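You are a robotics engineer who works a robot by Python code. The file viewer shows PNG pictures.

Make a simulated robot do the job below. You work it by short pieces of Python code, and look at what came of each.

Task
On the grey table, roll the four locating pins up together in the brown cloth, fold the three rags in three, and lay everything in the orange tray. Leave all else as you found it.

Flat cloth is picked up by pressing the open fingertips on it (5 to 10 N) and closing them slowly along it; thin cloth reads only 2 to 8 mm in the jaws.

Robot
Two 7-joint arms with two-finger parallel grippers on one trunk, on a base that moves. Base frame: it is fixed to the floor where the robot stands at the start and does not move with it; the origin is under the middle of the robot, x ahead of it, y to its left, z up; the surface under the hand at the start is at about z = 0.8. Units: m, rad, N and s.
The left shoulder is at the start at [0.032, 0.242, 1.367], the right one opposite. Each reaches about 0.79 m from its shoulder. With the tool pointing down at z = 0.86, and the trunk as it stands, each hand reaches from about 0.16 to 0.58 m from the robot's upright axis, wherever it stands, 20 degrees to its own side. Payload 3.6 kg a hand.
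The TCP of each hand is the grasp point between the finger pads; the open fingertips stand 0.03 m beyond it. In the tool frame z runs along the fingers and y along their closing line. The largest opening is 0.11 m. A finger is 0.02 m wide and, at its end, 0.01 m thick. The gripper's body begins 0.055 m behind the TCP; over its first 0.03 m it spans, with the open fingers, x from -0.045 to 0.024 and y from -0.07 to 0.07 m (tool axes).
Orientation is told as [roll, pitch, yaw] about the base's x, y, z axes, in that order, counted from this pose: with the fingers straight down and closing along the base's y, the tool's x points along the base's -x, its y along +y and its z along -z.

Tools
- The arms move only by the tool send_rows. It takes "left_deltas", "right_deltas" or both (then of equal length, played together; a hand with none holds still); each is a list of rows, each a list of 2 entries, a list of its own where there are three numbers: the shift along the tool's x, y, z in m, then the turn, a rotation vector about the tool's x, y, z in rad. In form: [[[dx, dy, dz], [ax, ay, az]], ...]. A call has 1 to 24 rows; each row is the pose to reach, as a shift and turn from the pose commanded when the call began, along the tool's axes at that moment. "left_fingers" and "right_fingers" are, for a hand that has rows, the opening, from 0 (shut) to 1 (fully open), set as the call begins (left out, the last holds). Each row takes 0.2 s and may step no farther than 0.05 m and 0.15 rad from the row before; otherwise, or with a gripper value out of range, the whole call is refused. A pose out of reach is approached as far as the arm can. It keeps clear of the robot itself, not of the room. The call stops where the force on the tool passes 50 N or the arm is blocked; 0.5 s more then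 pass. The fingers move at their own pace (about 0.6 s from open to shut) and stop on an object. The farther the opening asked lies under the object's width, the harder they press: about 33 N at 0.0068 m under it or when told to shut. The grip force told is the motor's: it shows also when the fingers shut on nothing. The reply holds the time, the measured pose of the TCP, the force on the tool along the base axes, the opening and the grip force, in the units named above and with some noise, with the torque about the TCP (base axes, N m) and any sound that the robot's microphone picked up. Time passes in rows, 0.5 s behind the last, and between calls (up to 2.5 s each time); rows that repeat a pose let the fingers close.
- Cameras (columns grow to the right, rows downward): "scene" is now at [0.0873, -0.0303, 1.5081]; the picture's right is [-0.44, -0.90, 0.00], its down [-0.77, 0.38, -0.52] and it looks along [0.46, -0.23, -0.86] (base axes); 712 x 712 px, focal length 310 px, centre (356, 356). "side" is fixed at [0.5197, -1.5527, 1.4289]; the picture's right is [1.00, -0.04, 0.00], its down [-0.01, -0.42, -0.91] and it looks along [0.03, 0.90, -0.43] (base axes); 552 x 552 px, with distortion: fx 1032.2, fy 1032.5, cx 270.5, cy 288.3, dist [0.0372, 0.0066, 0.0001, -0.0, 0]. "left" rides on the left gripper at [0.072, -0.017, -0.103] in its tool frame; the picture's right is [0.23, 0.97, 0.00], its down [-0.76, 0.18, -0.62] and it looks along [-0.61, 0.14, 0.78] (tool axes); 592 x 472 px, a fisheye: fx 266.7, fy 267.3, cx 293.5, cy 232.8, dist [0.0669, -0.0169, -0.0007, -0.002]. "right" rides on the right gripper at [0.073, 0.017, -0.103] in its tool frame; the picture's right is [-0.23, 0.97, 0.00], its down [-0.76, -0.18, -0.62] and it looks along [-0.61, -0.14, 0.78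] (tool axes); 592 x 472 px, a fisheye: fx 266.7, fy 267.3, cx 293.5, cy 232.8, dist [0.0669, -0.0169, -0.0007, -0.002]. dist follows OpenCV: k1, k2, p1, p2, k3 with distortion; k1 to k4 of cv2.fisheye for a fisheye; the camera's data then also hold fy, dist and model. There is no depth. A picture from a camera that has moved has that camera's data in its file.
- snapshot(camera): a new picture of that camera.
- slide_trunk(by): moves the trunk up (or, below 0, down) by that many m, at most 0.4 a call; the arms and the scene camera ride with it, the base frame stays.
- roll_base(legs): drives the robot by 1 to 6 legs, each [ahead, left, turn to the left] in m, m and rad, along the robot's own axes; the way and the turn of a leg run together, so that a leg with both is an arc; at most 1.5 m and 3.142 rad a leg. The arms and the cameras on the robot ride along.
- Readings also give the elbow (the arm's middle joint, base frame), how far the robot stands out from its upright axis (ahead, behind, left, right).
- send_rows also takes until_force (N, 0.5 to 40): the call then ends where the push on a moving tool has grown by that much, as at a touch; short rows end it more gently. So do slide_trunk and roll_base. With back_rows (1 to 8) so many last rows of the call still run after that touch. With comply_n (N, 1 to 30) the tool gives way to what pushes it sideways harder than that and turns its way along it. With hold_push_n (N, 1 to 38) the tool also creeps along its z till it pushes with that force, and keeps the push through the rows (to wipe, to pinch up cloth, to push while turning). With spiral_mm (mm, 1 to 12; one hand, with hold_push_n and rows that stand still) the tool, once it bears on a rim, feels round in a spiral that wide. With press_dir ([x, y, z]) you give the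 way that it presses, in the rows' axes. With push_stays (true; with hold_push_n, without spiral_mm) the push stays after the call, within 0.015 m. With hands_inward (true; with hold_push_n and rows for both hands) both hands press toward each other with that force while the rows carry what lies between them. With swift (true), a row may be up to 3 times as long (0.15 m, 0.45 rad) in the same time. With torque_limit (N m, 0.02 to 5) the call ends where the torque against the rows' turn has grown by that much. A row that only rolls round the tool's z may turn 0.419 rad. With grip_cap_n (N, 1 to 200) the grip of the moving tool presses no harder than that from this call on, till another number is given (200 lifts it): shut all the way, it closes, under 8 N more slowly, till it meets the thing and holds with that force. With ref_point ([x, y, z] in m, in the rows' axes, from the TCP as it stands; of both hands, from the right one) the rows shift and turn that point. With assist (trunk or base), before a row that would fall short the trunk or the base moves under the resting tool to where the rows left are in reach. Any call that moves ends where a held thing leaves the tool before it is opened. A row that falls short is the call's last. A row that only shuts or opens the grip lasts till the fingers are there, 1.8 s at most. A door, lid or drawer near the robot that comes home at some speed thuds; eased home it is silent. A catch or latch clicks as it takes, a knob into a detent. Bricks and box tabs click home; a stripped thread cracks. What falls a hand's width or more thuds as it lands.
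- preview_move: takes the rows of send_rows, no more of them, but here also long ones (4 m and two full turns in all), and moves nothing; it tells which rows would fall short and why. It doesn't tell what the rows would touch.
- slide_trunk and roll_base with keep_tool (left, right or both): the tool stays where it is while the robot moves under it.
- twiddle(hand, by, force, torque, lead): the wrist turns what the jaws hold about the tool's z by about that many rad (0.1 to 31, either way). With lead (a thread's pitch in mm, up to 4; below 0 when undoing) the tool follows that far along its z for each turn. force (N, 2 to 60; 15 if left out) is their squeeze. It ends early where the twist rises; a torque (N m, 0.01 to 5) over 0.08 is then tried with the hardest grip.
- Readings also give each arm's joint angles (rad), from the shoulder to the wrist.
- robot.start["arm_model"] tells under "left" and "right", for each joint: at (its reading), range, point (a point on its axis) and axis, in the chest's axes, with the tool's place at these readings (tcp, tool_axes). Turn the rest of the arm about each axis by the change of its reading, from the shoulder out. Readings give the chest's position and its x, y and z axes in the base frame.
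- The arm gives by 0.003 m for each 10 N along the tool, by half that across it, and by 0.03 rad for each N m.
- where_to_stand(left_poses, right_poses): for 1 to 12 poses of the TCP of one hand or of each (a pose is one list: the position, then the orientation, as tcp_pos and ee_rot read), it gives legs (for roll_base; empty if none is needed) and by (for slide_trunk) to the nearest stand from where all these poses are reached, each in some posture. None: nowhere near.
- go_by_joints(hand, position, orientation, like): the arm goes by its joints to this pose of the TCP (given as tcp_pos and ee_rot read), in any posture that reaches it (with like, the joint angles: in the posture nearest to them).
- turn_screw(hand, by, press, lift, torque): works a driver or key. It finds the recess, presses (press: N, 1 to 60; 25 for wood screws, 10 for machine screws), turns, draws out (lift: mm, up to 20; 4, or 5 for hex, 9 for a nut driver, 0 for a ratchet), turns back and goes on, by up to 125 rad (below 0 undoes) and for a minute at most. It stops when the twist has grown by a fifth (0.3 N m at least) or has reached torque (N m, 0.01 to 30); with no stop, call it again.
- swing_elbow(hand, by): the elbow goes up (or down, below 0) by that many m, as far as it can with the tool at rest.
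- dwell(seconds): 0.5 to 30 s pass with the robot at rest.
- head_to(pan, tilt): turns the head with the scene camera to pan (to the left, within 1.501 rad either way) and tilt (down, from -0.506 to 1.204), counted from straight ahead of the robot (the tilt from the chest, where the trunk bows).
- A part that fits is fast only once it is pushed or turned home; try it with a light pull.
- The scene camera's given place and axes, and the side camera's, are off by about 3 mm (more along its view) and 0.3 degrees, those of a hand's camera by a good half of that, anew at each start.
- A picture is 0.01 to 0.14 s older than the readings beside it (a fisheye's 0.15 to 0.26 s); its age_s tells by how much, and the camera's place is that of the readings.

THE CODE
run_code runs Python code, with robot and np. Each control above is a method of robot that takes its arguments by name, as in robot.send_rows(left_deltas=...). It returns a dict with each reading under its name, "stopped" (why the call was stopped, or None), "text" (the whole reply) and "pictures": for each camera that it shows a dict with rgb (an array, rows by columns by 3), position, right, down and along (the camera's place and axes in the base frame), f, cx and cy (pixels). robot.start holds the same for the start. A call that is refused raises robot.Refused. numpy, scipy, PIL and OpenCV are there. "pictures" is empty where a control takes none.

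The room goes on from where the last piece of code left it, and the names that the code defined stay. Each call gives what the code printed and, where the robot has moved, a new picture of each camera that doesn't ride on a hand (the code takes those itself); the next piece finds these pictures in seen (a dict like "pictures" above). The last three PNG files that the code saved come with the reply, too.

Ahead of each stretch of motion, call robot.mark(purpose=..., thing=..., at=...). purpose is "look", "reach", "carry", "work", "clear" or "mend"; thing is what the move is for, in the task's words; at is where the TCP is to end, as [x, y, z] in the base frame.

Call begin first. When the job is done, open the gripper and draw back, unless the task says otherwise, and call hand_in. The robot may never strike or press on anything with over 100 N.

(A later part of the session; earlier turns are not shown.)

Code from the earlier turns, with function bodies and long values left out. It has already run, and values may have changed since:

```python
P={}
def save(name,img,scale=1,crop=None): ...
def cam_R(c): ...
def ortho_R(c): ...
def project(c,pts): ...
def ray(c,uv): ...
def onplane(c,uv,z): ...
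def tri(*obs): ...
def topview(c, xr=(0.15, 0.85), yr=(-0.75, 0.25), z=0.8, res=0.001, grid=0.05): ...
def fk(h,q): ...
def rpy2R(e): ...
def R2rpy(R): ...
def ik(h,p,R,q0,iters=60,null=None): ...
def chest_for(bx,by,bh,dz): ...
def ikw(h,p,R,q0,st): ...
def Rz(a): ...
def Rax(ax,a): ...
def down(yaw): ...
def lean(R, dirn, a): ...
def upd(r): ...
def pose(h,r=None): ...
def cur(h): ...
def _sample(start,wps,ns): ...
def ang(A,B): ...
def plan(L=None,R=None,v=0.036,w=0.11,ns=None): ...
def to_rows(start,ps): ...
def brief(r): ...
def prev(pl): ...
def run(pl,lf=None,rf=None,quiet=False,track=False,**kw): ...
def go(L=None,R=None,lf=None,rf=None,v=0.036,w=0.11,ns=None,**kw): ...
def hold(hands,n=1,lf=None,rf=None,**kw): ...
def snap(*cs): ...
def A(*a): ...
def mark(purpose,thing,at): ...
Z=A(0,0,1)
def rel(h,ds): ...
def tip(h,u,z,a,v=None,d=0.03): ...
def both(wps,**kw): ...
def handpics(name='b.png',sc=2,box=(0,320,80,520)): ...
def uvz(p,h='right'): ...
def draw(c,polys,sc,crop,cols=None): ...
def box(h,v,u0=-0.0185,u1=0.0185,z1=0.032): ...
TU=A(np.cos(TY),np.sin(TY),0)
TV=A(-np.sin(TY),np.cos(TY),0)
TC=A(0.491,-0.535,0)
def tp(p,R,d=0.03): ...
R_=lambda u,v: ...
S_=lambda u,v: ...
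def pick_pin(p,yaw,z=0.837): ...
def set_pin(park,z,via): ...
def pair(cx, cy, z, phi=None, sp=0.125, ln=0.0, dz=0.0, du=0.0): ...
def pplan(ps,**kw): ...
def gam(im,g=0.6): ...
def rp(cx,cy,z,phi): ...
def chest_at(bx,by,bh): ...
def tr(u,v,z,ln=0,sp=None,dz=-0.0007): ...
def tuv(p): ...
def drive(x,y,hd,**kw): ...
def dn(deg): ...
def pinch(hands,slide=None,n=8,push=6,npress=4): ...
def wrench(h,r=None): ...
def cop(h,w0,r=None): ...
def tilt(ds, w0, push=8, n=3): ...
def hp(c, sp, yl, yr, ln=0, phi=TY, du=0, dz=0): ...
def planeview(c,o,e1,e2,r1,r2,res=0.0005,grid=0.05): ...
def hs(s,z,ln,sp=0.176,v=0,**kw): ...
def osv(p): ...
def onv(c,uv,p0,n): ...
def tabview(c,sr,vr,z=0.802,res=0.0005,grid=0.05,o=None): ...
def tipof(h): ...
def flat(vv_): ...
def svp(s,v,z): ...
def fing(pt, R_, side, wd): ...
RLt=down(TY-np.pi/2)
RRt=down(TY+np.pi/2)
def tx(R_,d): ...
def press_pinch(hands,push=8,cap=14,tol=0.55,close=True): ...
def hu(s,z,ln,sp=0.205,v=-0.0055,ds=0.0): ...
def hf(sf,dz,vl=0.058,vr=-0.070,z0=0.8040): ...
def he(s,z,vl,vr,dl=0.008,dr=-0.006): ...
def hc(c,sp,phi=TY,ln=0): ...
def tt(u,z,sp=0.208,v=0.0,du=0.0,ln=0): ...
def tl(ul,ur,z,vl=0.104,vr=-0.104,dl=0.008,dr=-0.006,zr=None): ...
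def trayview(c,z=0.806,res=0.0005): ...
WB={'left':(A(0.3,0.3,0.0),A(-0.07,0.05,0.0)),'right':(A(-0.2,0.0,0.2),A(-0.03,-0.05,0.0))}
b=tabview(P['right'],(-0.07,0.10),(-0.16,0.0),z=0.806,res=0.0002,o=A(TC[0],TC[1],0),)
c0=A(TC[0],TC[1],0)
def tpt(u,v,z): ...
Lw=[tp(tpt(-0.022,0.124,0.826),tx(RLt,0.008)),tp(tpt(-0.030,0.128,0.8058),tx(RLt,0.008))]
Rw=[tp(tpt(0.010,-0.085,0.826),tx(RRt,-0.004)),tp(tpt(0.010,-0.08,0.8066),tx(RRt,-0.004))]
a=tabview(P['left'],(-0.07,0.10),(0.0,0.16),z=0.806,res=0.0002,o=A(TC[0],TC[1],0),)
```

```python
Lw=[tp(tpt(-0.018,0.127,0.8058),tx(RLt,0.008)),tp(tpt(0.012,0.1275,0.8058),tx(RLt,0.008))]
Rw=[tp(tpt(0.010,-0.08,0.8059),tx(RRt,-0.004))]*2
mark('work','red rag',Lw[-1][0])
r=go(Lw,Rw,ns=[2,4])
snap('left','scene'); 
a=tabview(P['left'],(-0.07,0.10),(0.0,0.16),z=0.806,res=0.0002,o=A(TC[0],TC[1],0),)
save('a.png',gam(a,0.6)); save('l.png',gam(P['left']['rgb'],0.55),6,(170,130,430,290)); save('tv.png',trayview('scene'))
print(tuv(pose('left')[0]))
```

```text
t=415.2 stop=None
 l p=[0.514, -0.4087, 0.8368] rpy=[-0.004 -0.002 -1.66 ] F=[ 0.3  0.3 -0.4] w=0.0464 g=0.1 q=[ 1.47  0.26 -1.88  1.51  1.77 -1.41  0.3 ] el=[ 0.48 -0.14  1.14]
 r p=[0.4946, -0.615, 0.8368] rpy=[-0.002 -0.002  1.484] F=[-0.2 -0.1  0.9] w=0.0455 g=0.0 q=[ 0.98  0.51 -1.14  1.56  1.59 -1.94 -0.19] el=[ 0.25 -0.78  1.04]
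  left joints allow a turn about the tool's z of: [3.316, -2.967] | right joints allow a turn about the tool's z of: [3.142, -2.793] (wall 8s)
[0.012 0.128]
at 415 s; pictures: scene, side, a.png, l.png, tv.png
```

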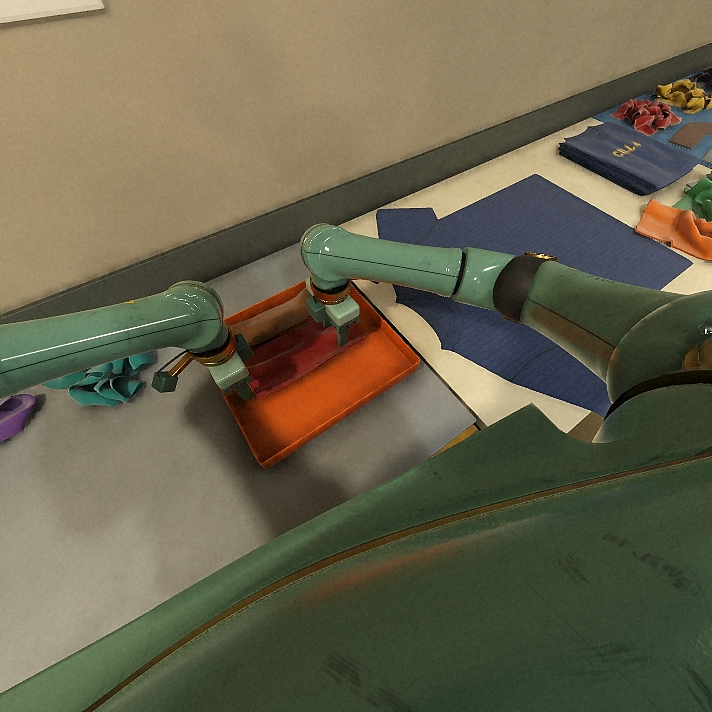

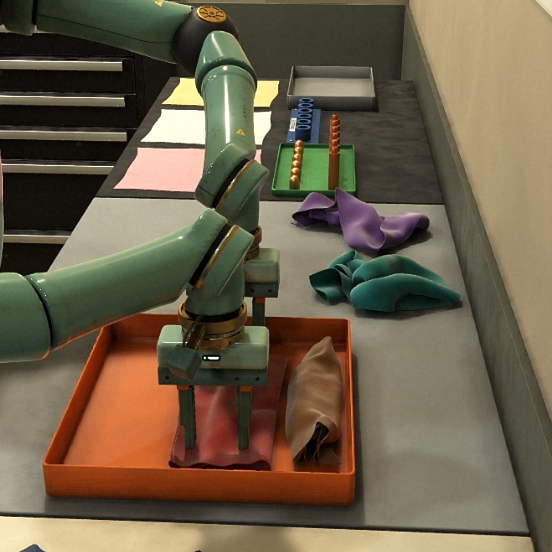

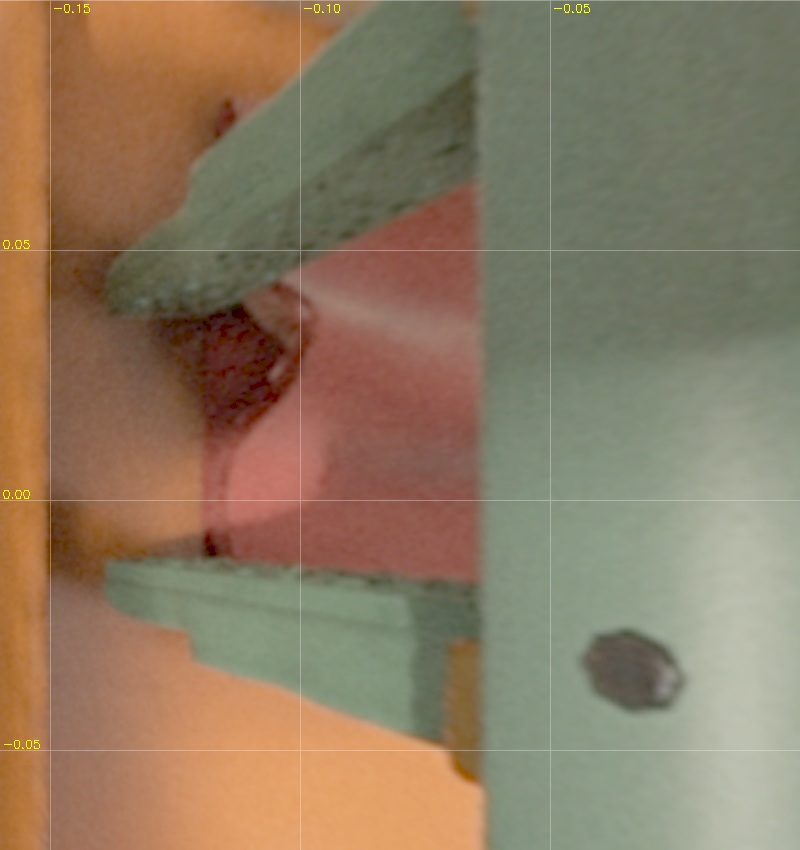

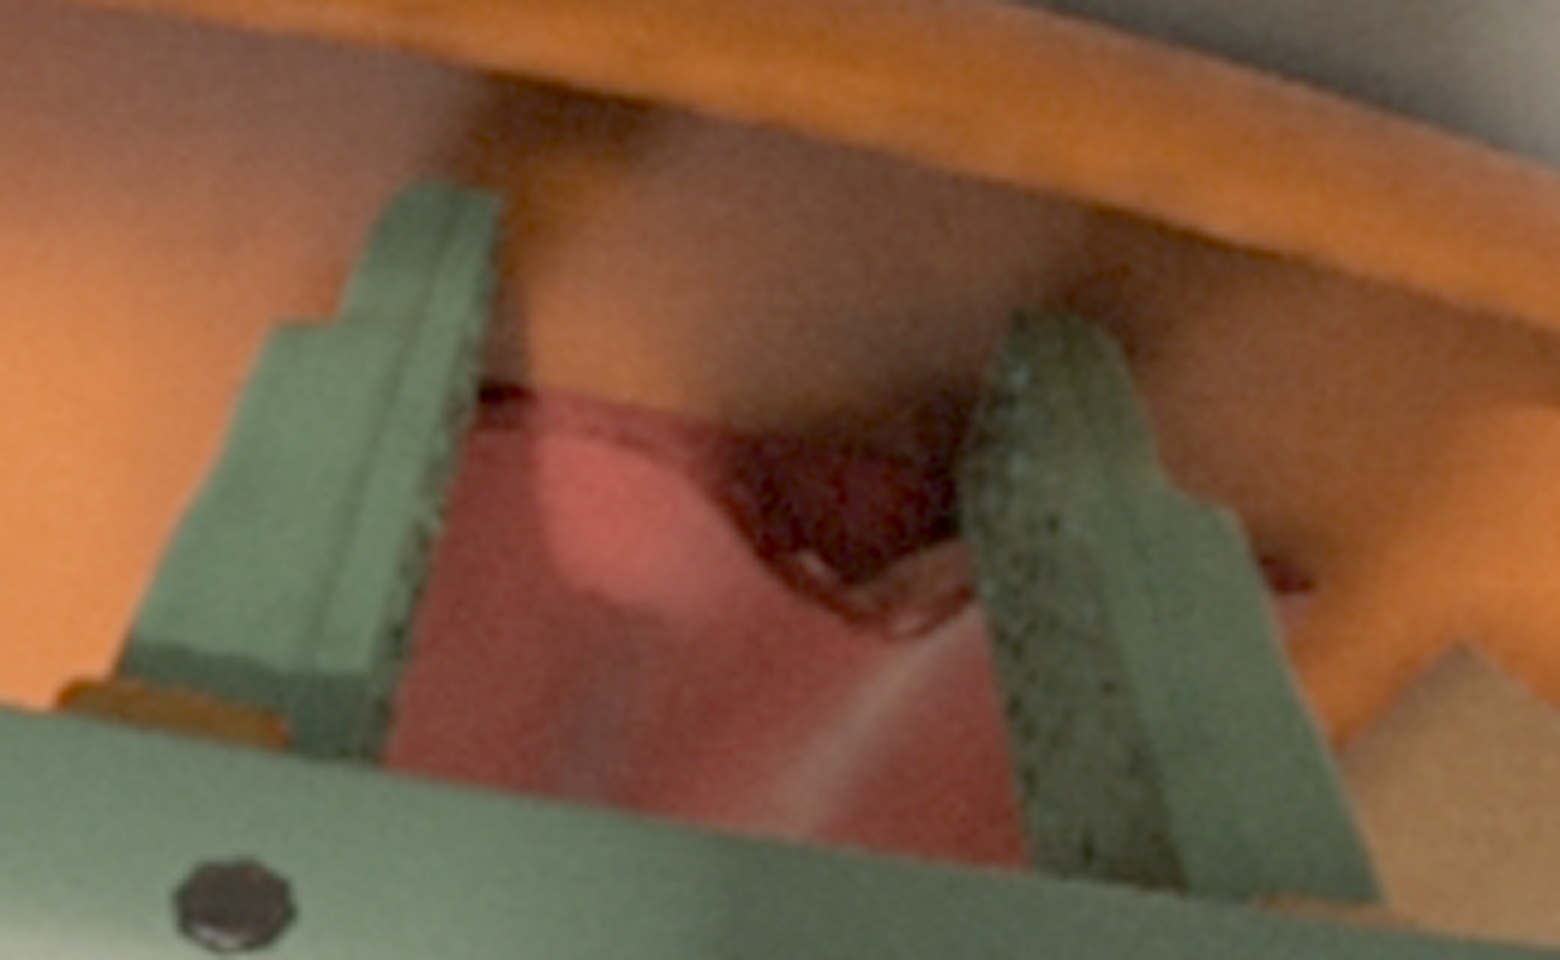

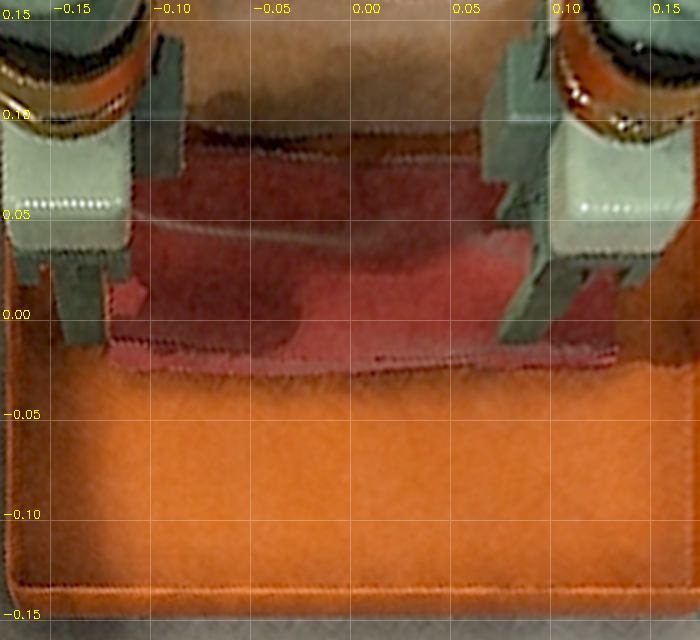

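```python
Lw=[tp(tpt(0.011,0.133,0.812),tx(RLt,0.008)),tp(tpt(0.012,0.118,0.845),tx(RLt,0.008))]
mark('clear','red rag',Lw[-1][0])
r=go(Lw,None,ns=[1,2])
snap('left','scene'); 
a=tabview(P['left'],(-0.07,0.10),(0.0,0.16),z=0.806,res=0.0002,o=A(TC[0],TC[1],0),)
save('a.png',gam(a,0.6)); save('l.png',gam(P['left']['rgb'],0.55),6,(170,110,430,270)); save('tv.png',trayview('scene'))
```

```text
t=416.2 stop=None
 l p=[0.5136, -0.4182, 0.8765] rpy=[-0.002 -0.002 -1.66 ] F=[ 0.4  0.1 -0.1] w=0.0464 g=0.0 q=[ 1.55  0.26 -1.86  1.56  1.86 -1.48  0.35] el=[ 0.49 -0.15  1.16]
 r p=[0.4945, -0.615, 0.8368] rpy=[-0.002 -0.002  1.484] F=[-0.1  0.   0.9] w=0.0455 g=0.0 q=[ 0.98  0.51 -1.14  1.56  1.59 -1.94 -0.19] el=[ 0.25 -0.78  1.04]
  left joints allow a turn about the tool's z of: [3.316, -2.967] (wall 5s)
at 416 s; pictures: scene, side, a.png, l.png, tv.png
```

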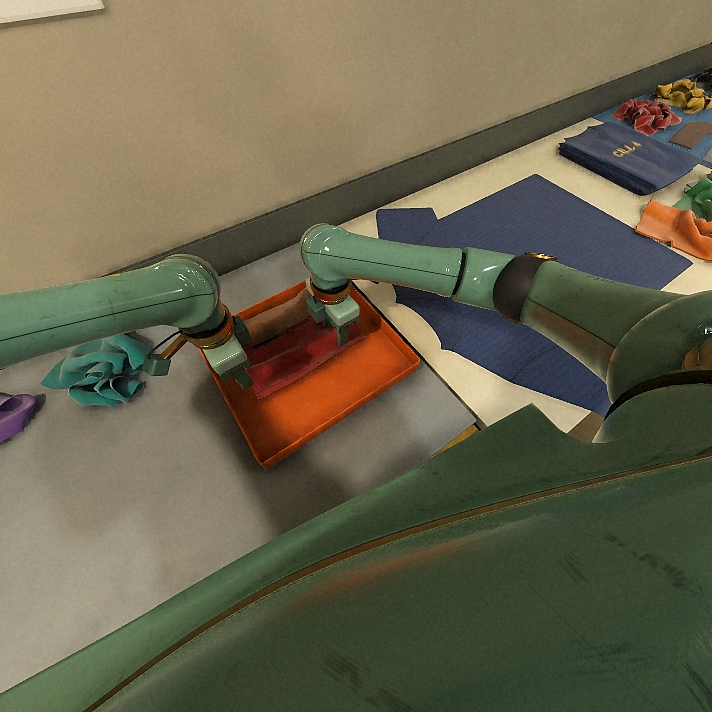

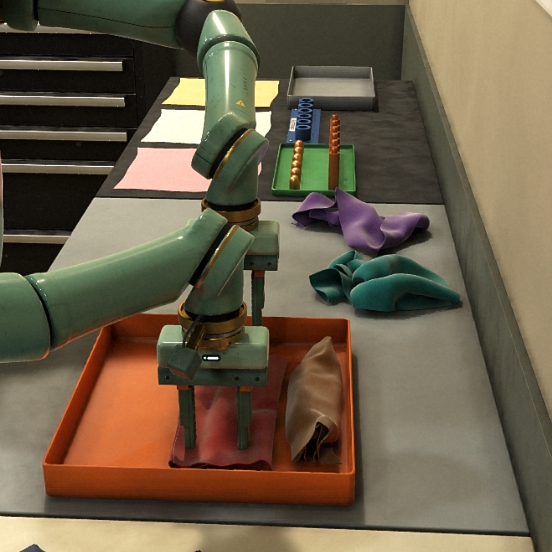

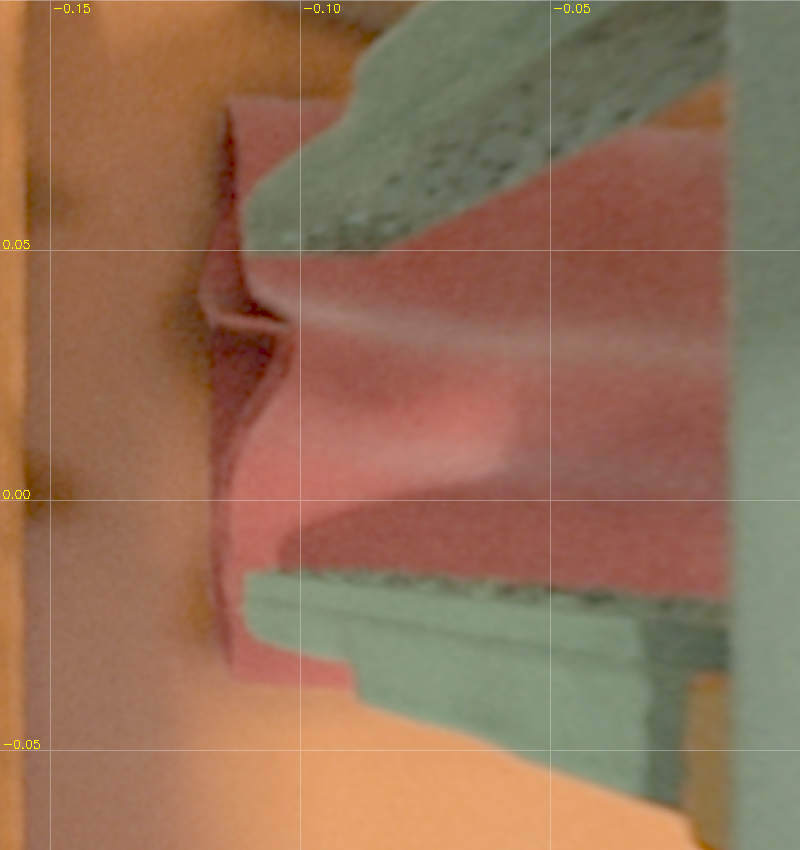

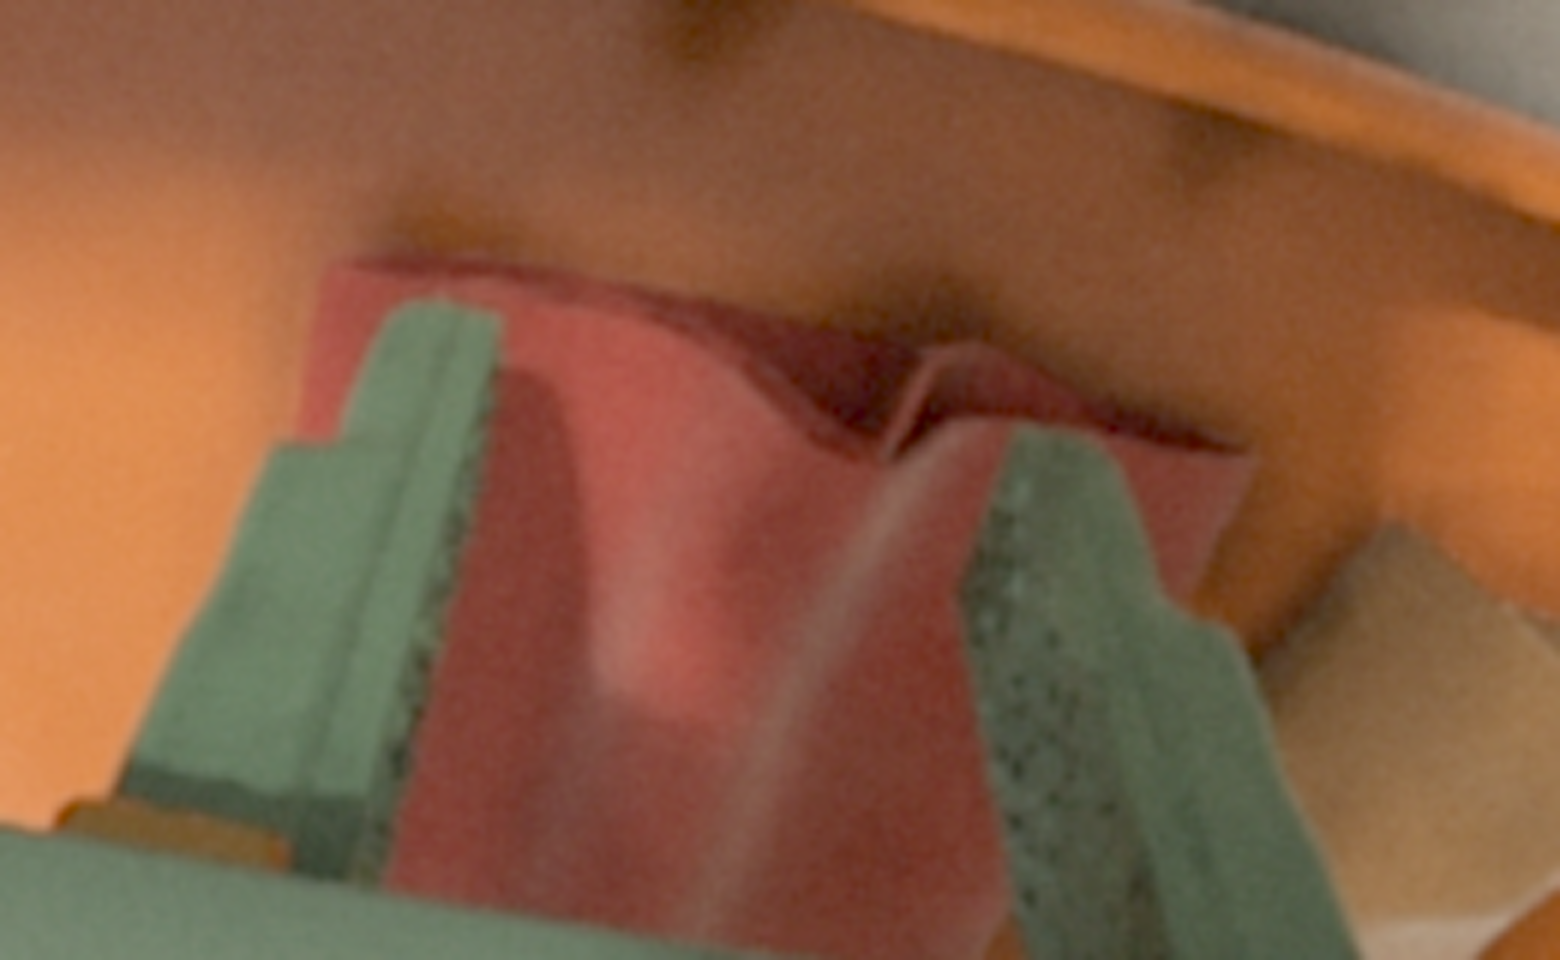

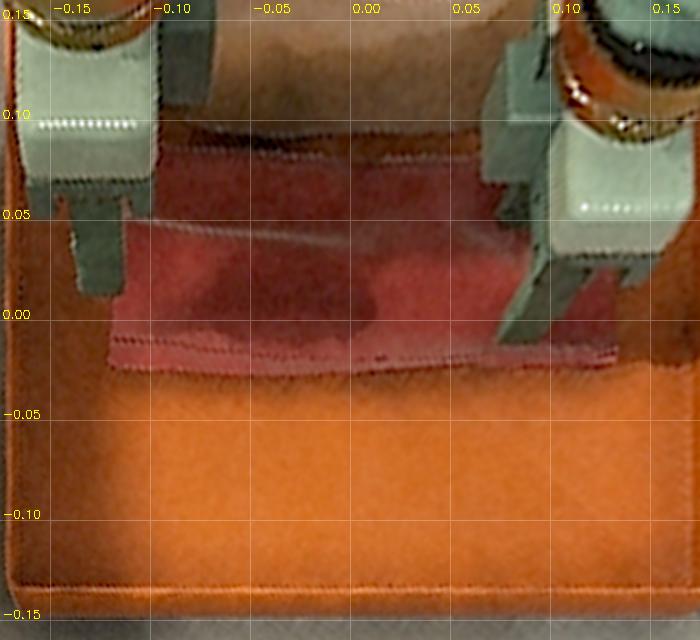

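```python
Lw=[tp(tpt(0.016,0.1205,0.825),tx(RLt,0.010)),tp(tpt(0.0165,0.1205,0.8068),tx(RLt,0.010))]
mark('reach','red rag',Lw[-1][0])
r=go(Lw,None,ns=[1,2],quiet=True)
w0=wrench('left')
r=hold(['left'],3,hold_push_n=3.5)
print(cop('left',w0),w0)
snap('left'); 
a=tabview(P['left'],(-0.07,0.10),(0.0,0.16),z=0.806,res=0.0002,o=A(TC[0],TC[1],0),)
save('a.png',gam(a,0.6)); save('l.png',gam(P['left']['rgb'],0.55),6,(170,110,430,270))
```

```text
t=417.9 stop=None
 l p=[0.5176, -0.417, 0.8364] rpy=[-0.009  0.003 -1.651] F=[0.3 0.6 2.3] w=0.0464 g=0.1 q=[ 1.46  0.23 -1.87  1.46  1.79 -1.43  0.29] el=[ 0.48 -0.15  1.14]
 r p=[0.4944, -0.615, 0.8368] rpy=[-0.002 -0.002  1.484] F=[-0.1 -0.1  0.9] w=0.0455 g=0.1 q=[ 0.98  0.51 -1.14  1.56  1.59 -1.94 -0.19] el=[ 0.25 -0.78  1.04]
  left joints allow a turn about the tool's z of: [3.316, -2.793] (wall 7s)
(17.299494377421446, 7.476569529967828, -0.6000000000000001) (array([-0.1,  0.8,  2.9]), array([-0.08,  0.06,  0.  ]))
at 418 s; pictures: scene, side, a.png, l.png
```

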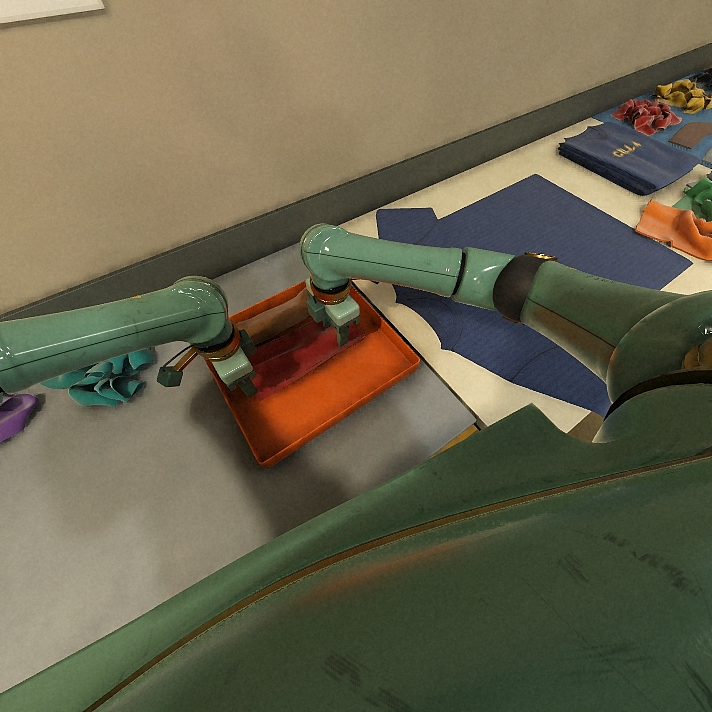

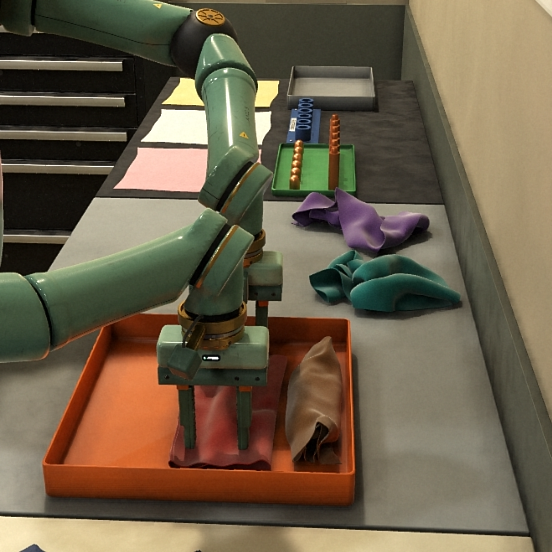

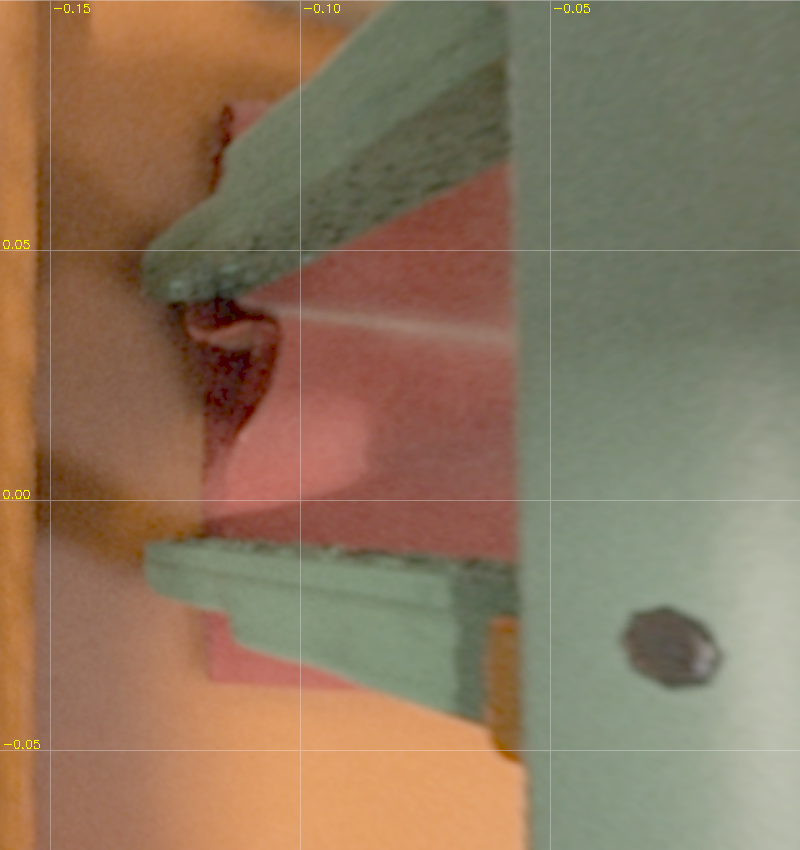

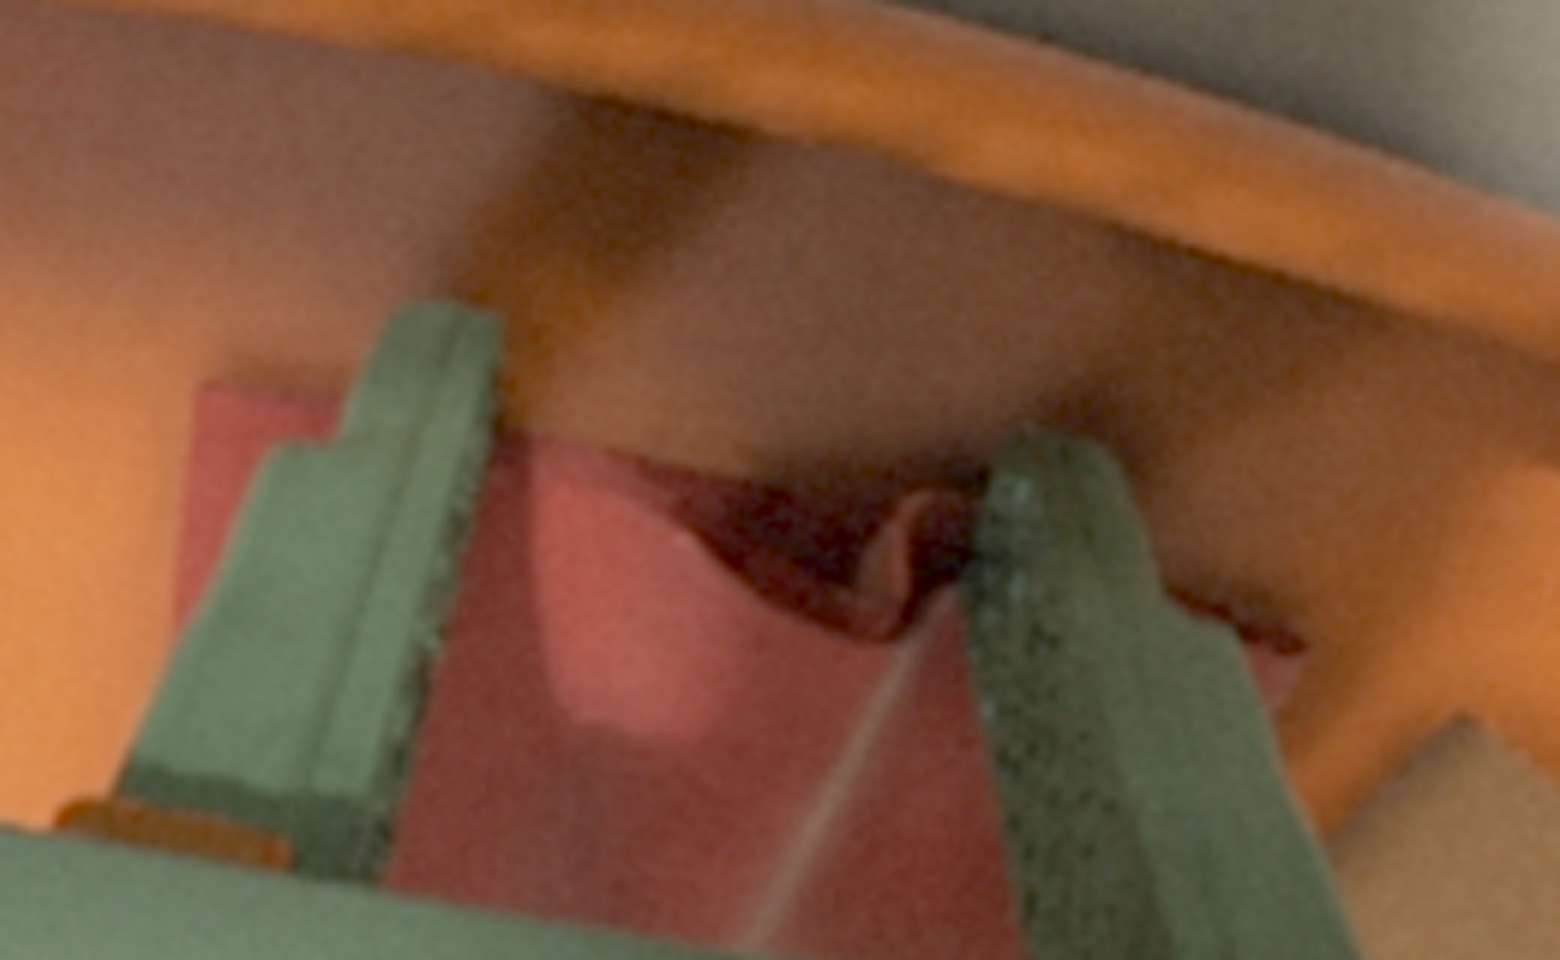

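```python
print(cop('left',WB['left']))
p,R_=cur('left')
mark('work','red rag',p)
r=run({'left':[(p-0.0005*Z,tx(R_,0.004))]*3},lf=0.065,hold_push_n=3.5)
print(cop('left',WB['left']))
snap('left','scene'); 
a=tabview(P['left'],(-0.07,0.10),(0.0,0.16),z=0.806,res=0.0002,o=A(TC[0],TC[1],0),)
save('a.png',gam(a,0.6)); save('l.png',gam(P['left']['rgb'],0.55),6,(170,110,430,270)); save('tv.png',trayview('scene'))
```

```text
(0.009598928727168634, -0.00762742485197899, 2.3)
t=418.7 stop=None
 l p=[0.5168, -0.4168, 0.8364] rpy=[-0.009  0.002 -1.651] F=[-0.1  0.3  3.5] w=0.0651 g=0.0 q=[ 1.46  0.24 -1.87  1.46  1.79 -1.43  0.29] el=[ 0.48 -0.15  1.14]
 r p=[0.4943, -0.615, 0.8368] rpy=[-0.003 -0.002  1.484] F=[0.  0.  0.7] w=0.0455 g=0.1 q=[ 0.98  0.51 -1.14  1.56  1.59 -1.94 -0.19] el=[ 0.25 -0.78  1.04]
  left joints allow a turn about the tool's z of: [3.316, -2.967] (wall 9s)
(0.013146185767284303, -0.010490408901440856, 3.5)
at 419 s; pictures: scene, side, a.png, l.png, tv.png
```

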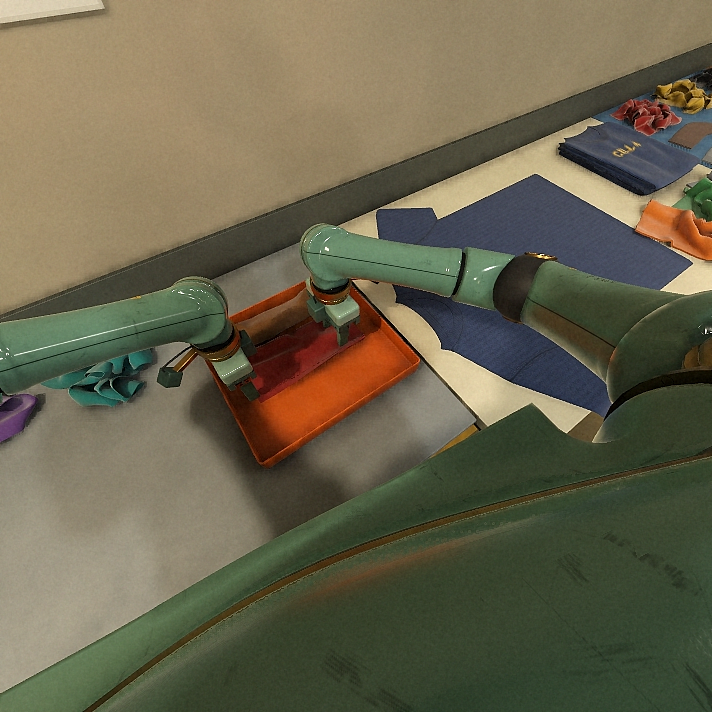

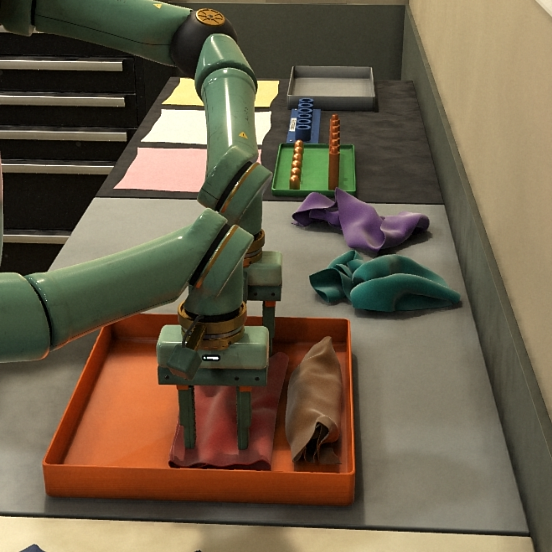

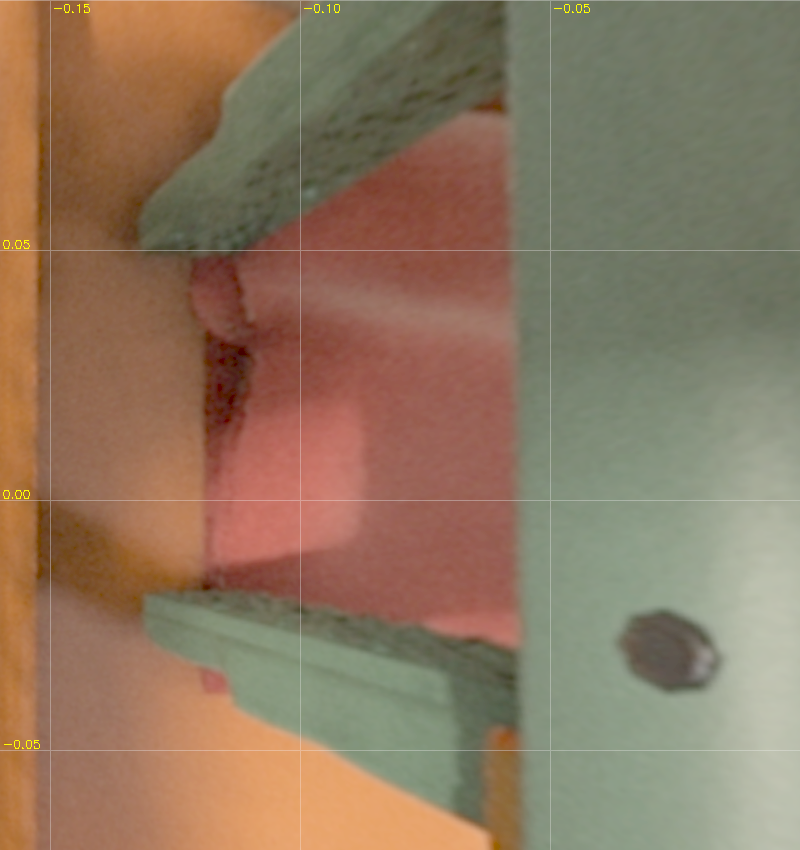

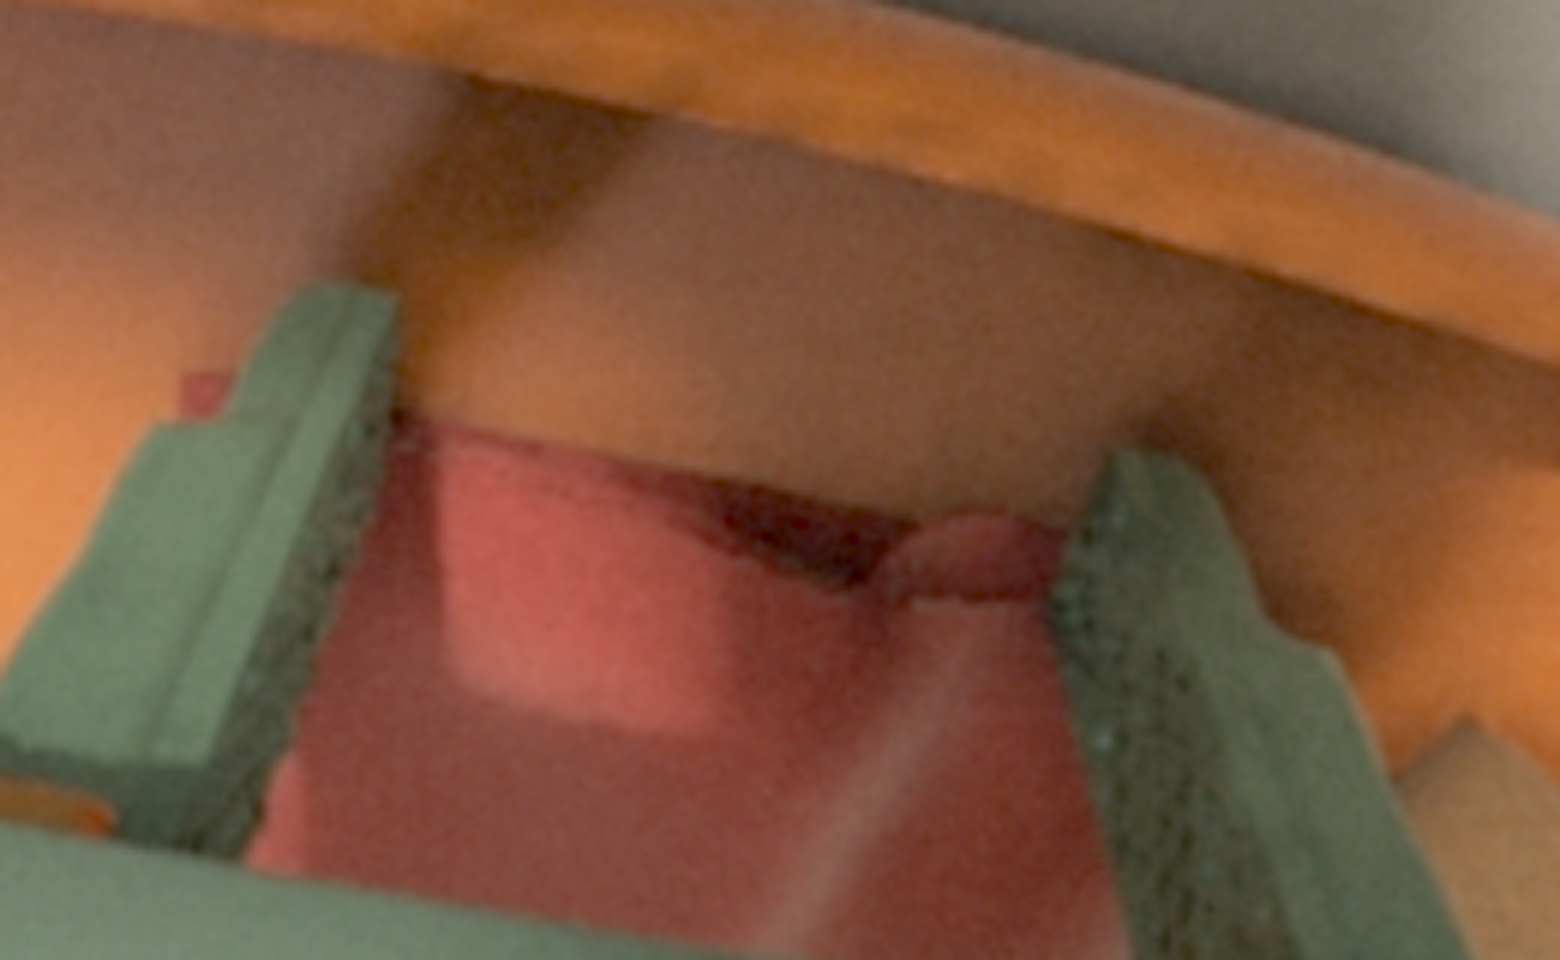

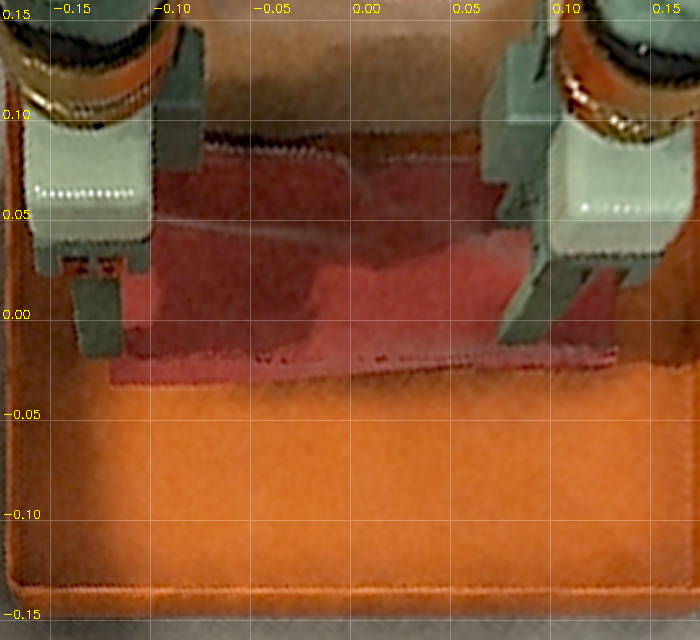

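```python
mark('clear','red rag',cur('left')[0]+0.09*Z)
r=go(rel('left',[(0,0,0.015),(0,0.005,0.09)]),rel('right',[(0,0,0.015),(-0.01,0.0,0.09)]),ns=[1,2])
snap('left','right','scene','side'); handpics('hp.png'); save('tv.png',trayview('scene')); save('sd.png',P['side']['rgb'],4,(140,310,360,490))
```

```text
t=420.0 stop=None
 l p=[0.5181, -0.4114, 0.9251] rpy=[-0.01   0.003 -1.651] F=[ 0.5  0.3 -0.3] w=0.0655 g=0.1 q=[ 1.64  0.3  -1.83  1.62  1.98 -1.56  0.38] el=[ 0.49 -0.13  1.19]
 r p=[0.4833, -0.6155, 0.9257] rpy=[-0.002  0.     1.484] F=[-0.2  0.2  0.1] w=0.0455 g=0.0 q=[ 1.16  0.6  -1.17  1.76  1.88 -2.12  0.04] el=[ 0.26 -0.8   1.09]
  left joints allow a turn about the tool's z of: [3.491, -3.142] | right joints allow a turn about the tool's z of: [3.142, -3.316] (wall 6s)
at 420 s; pictures: scene, side, hp.png, tv.png, sd.png
```

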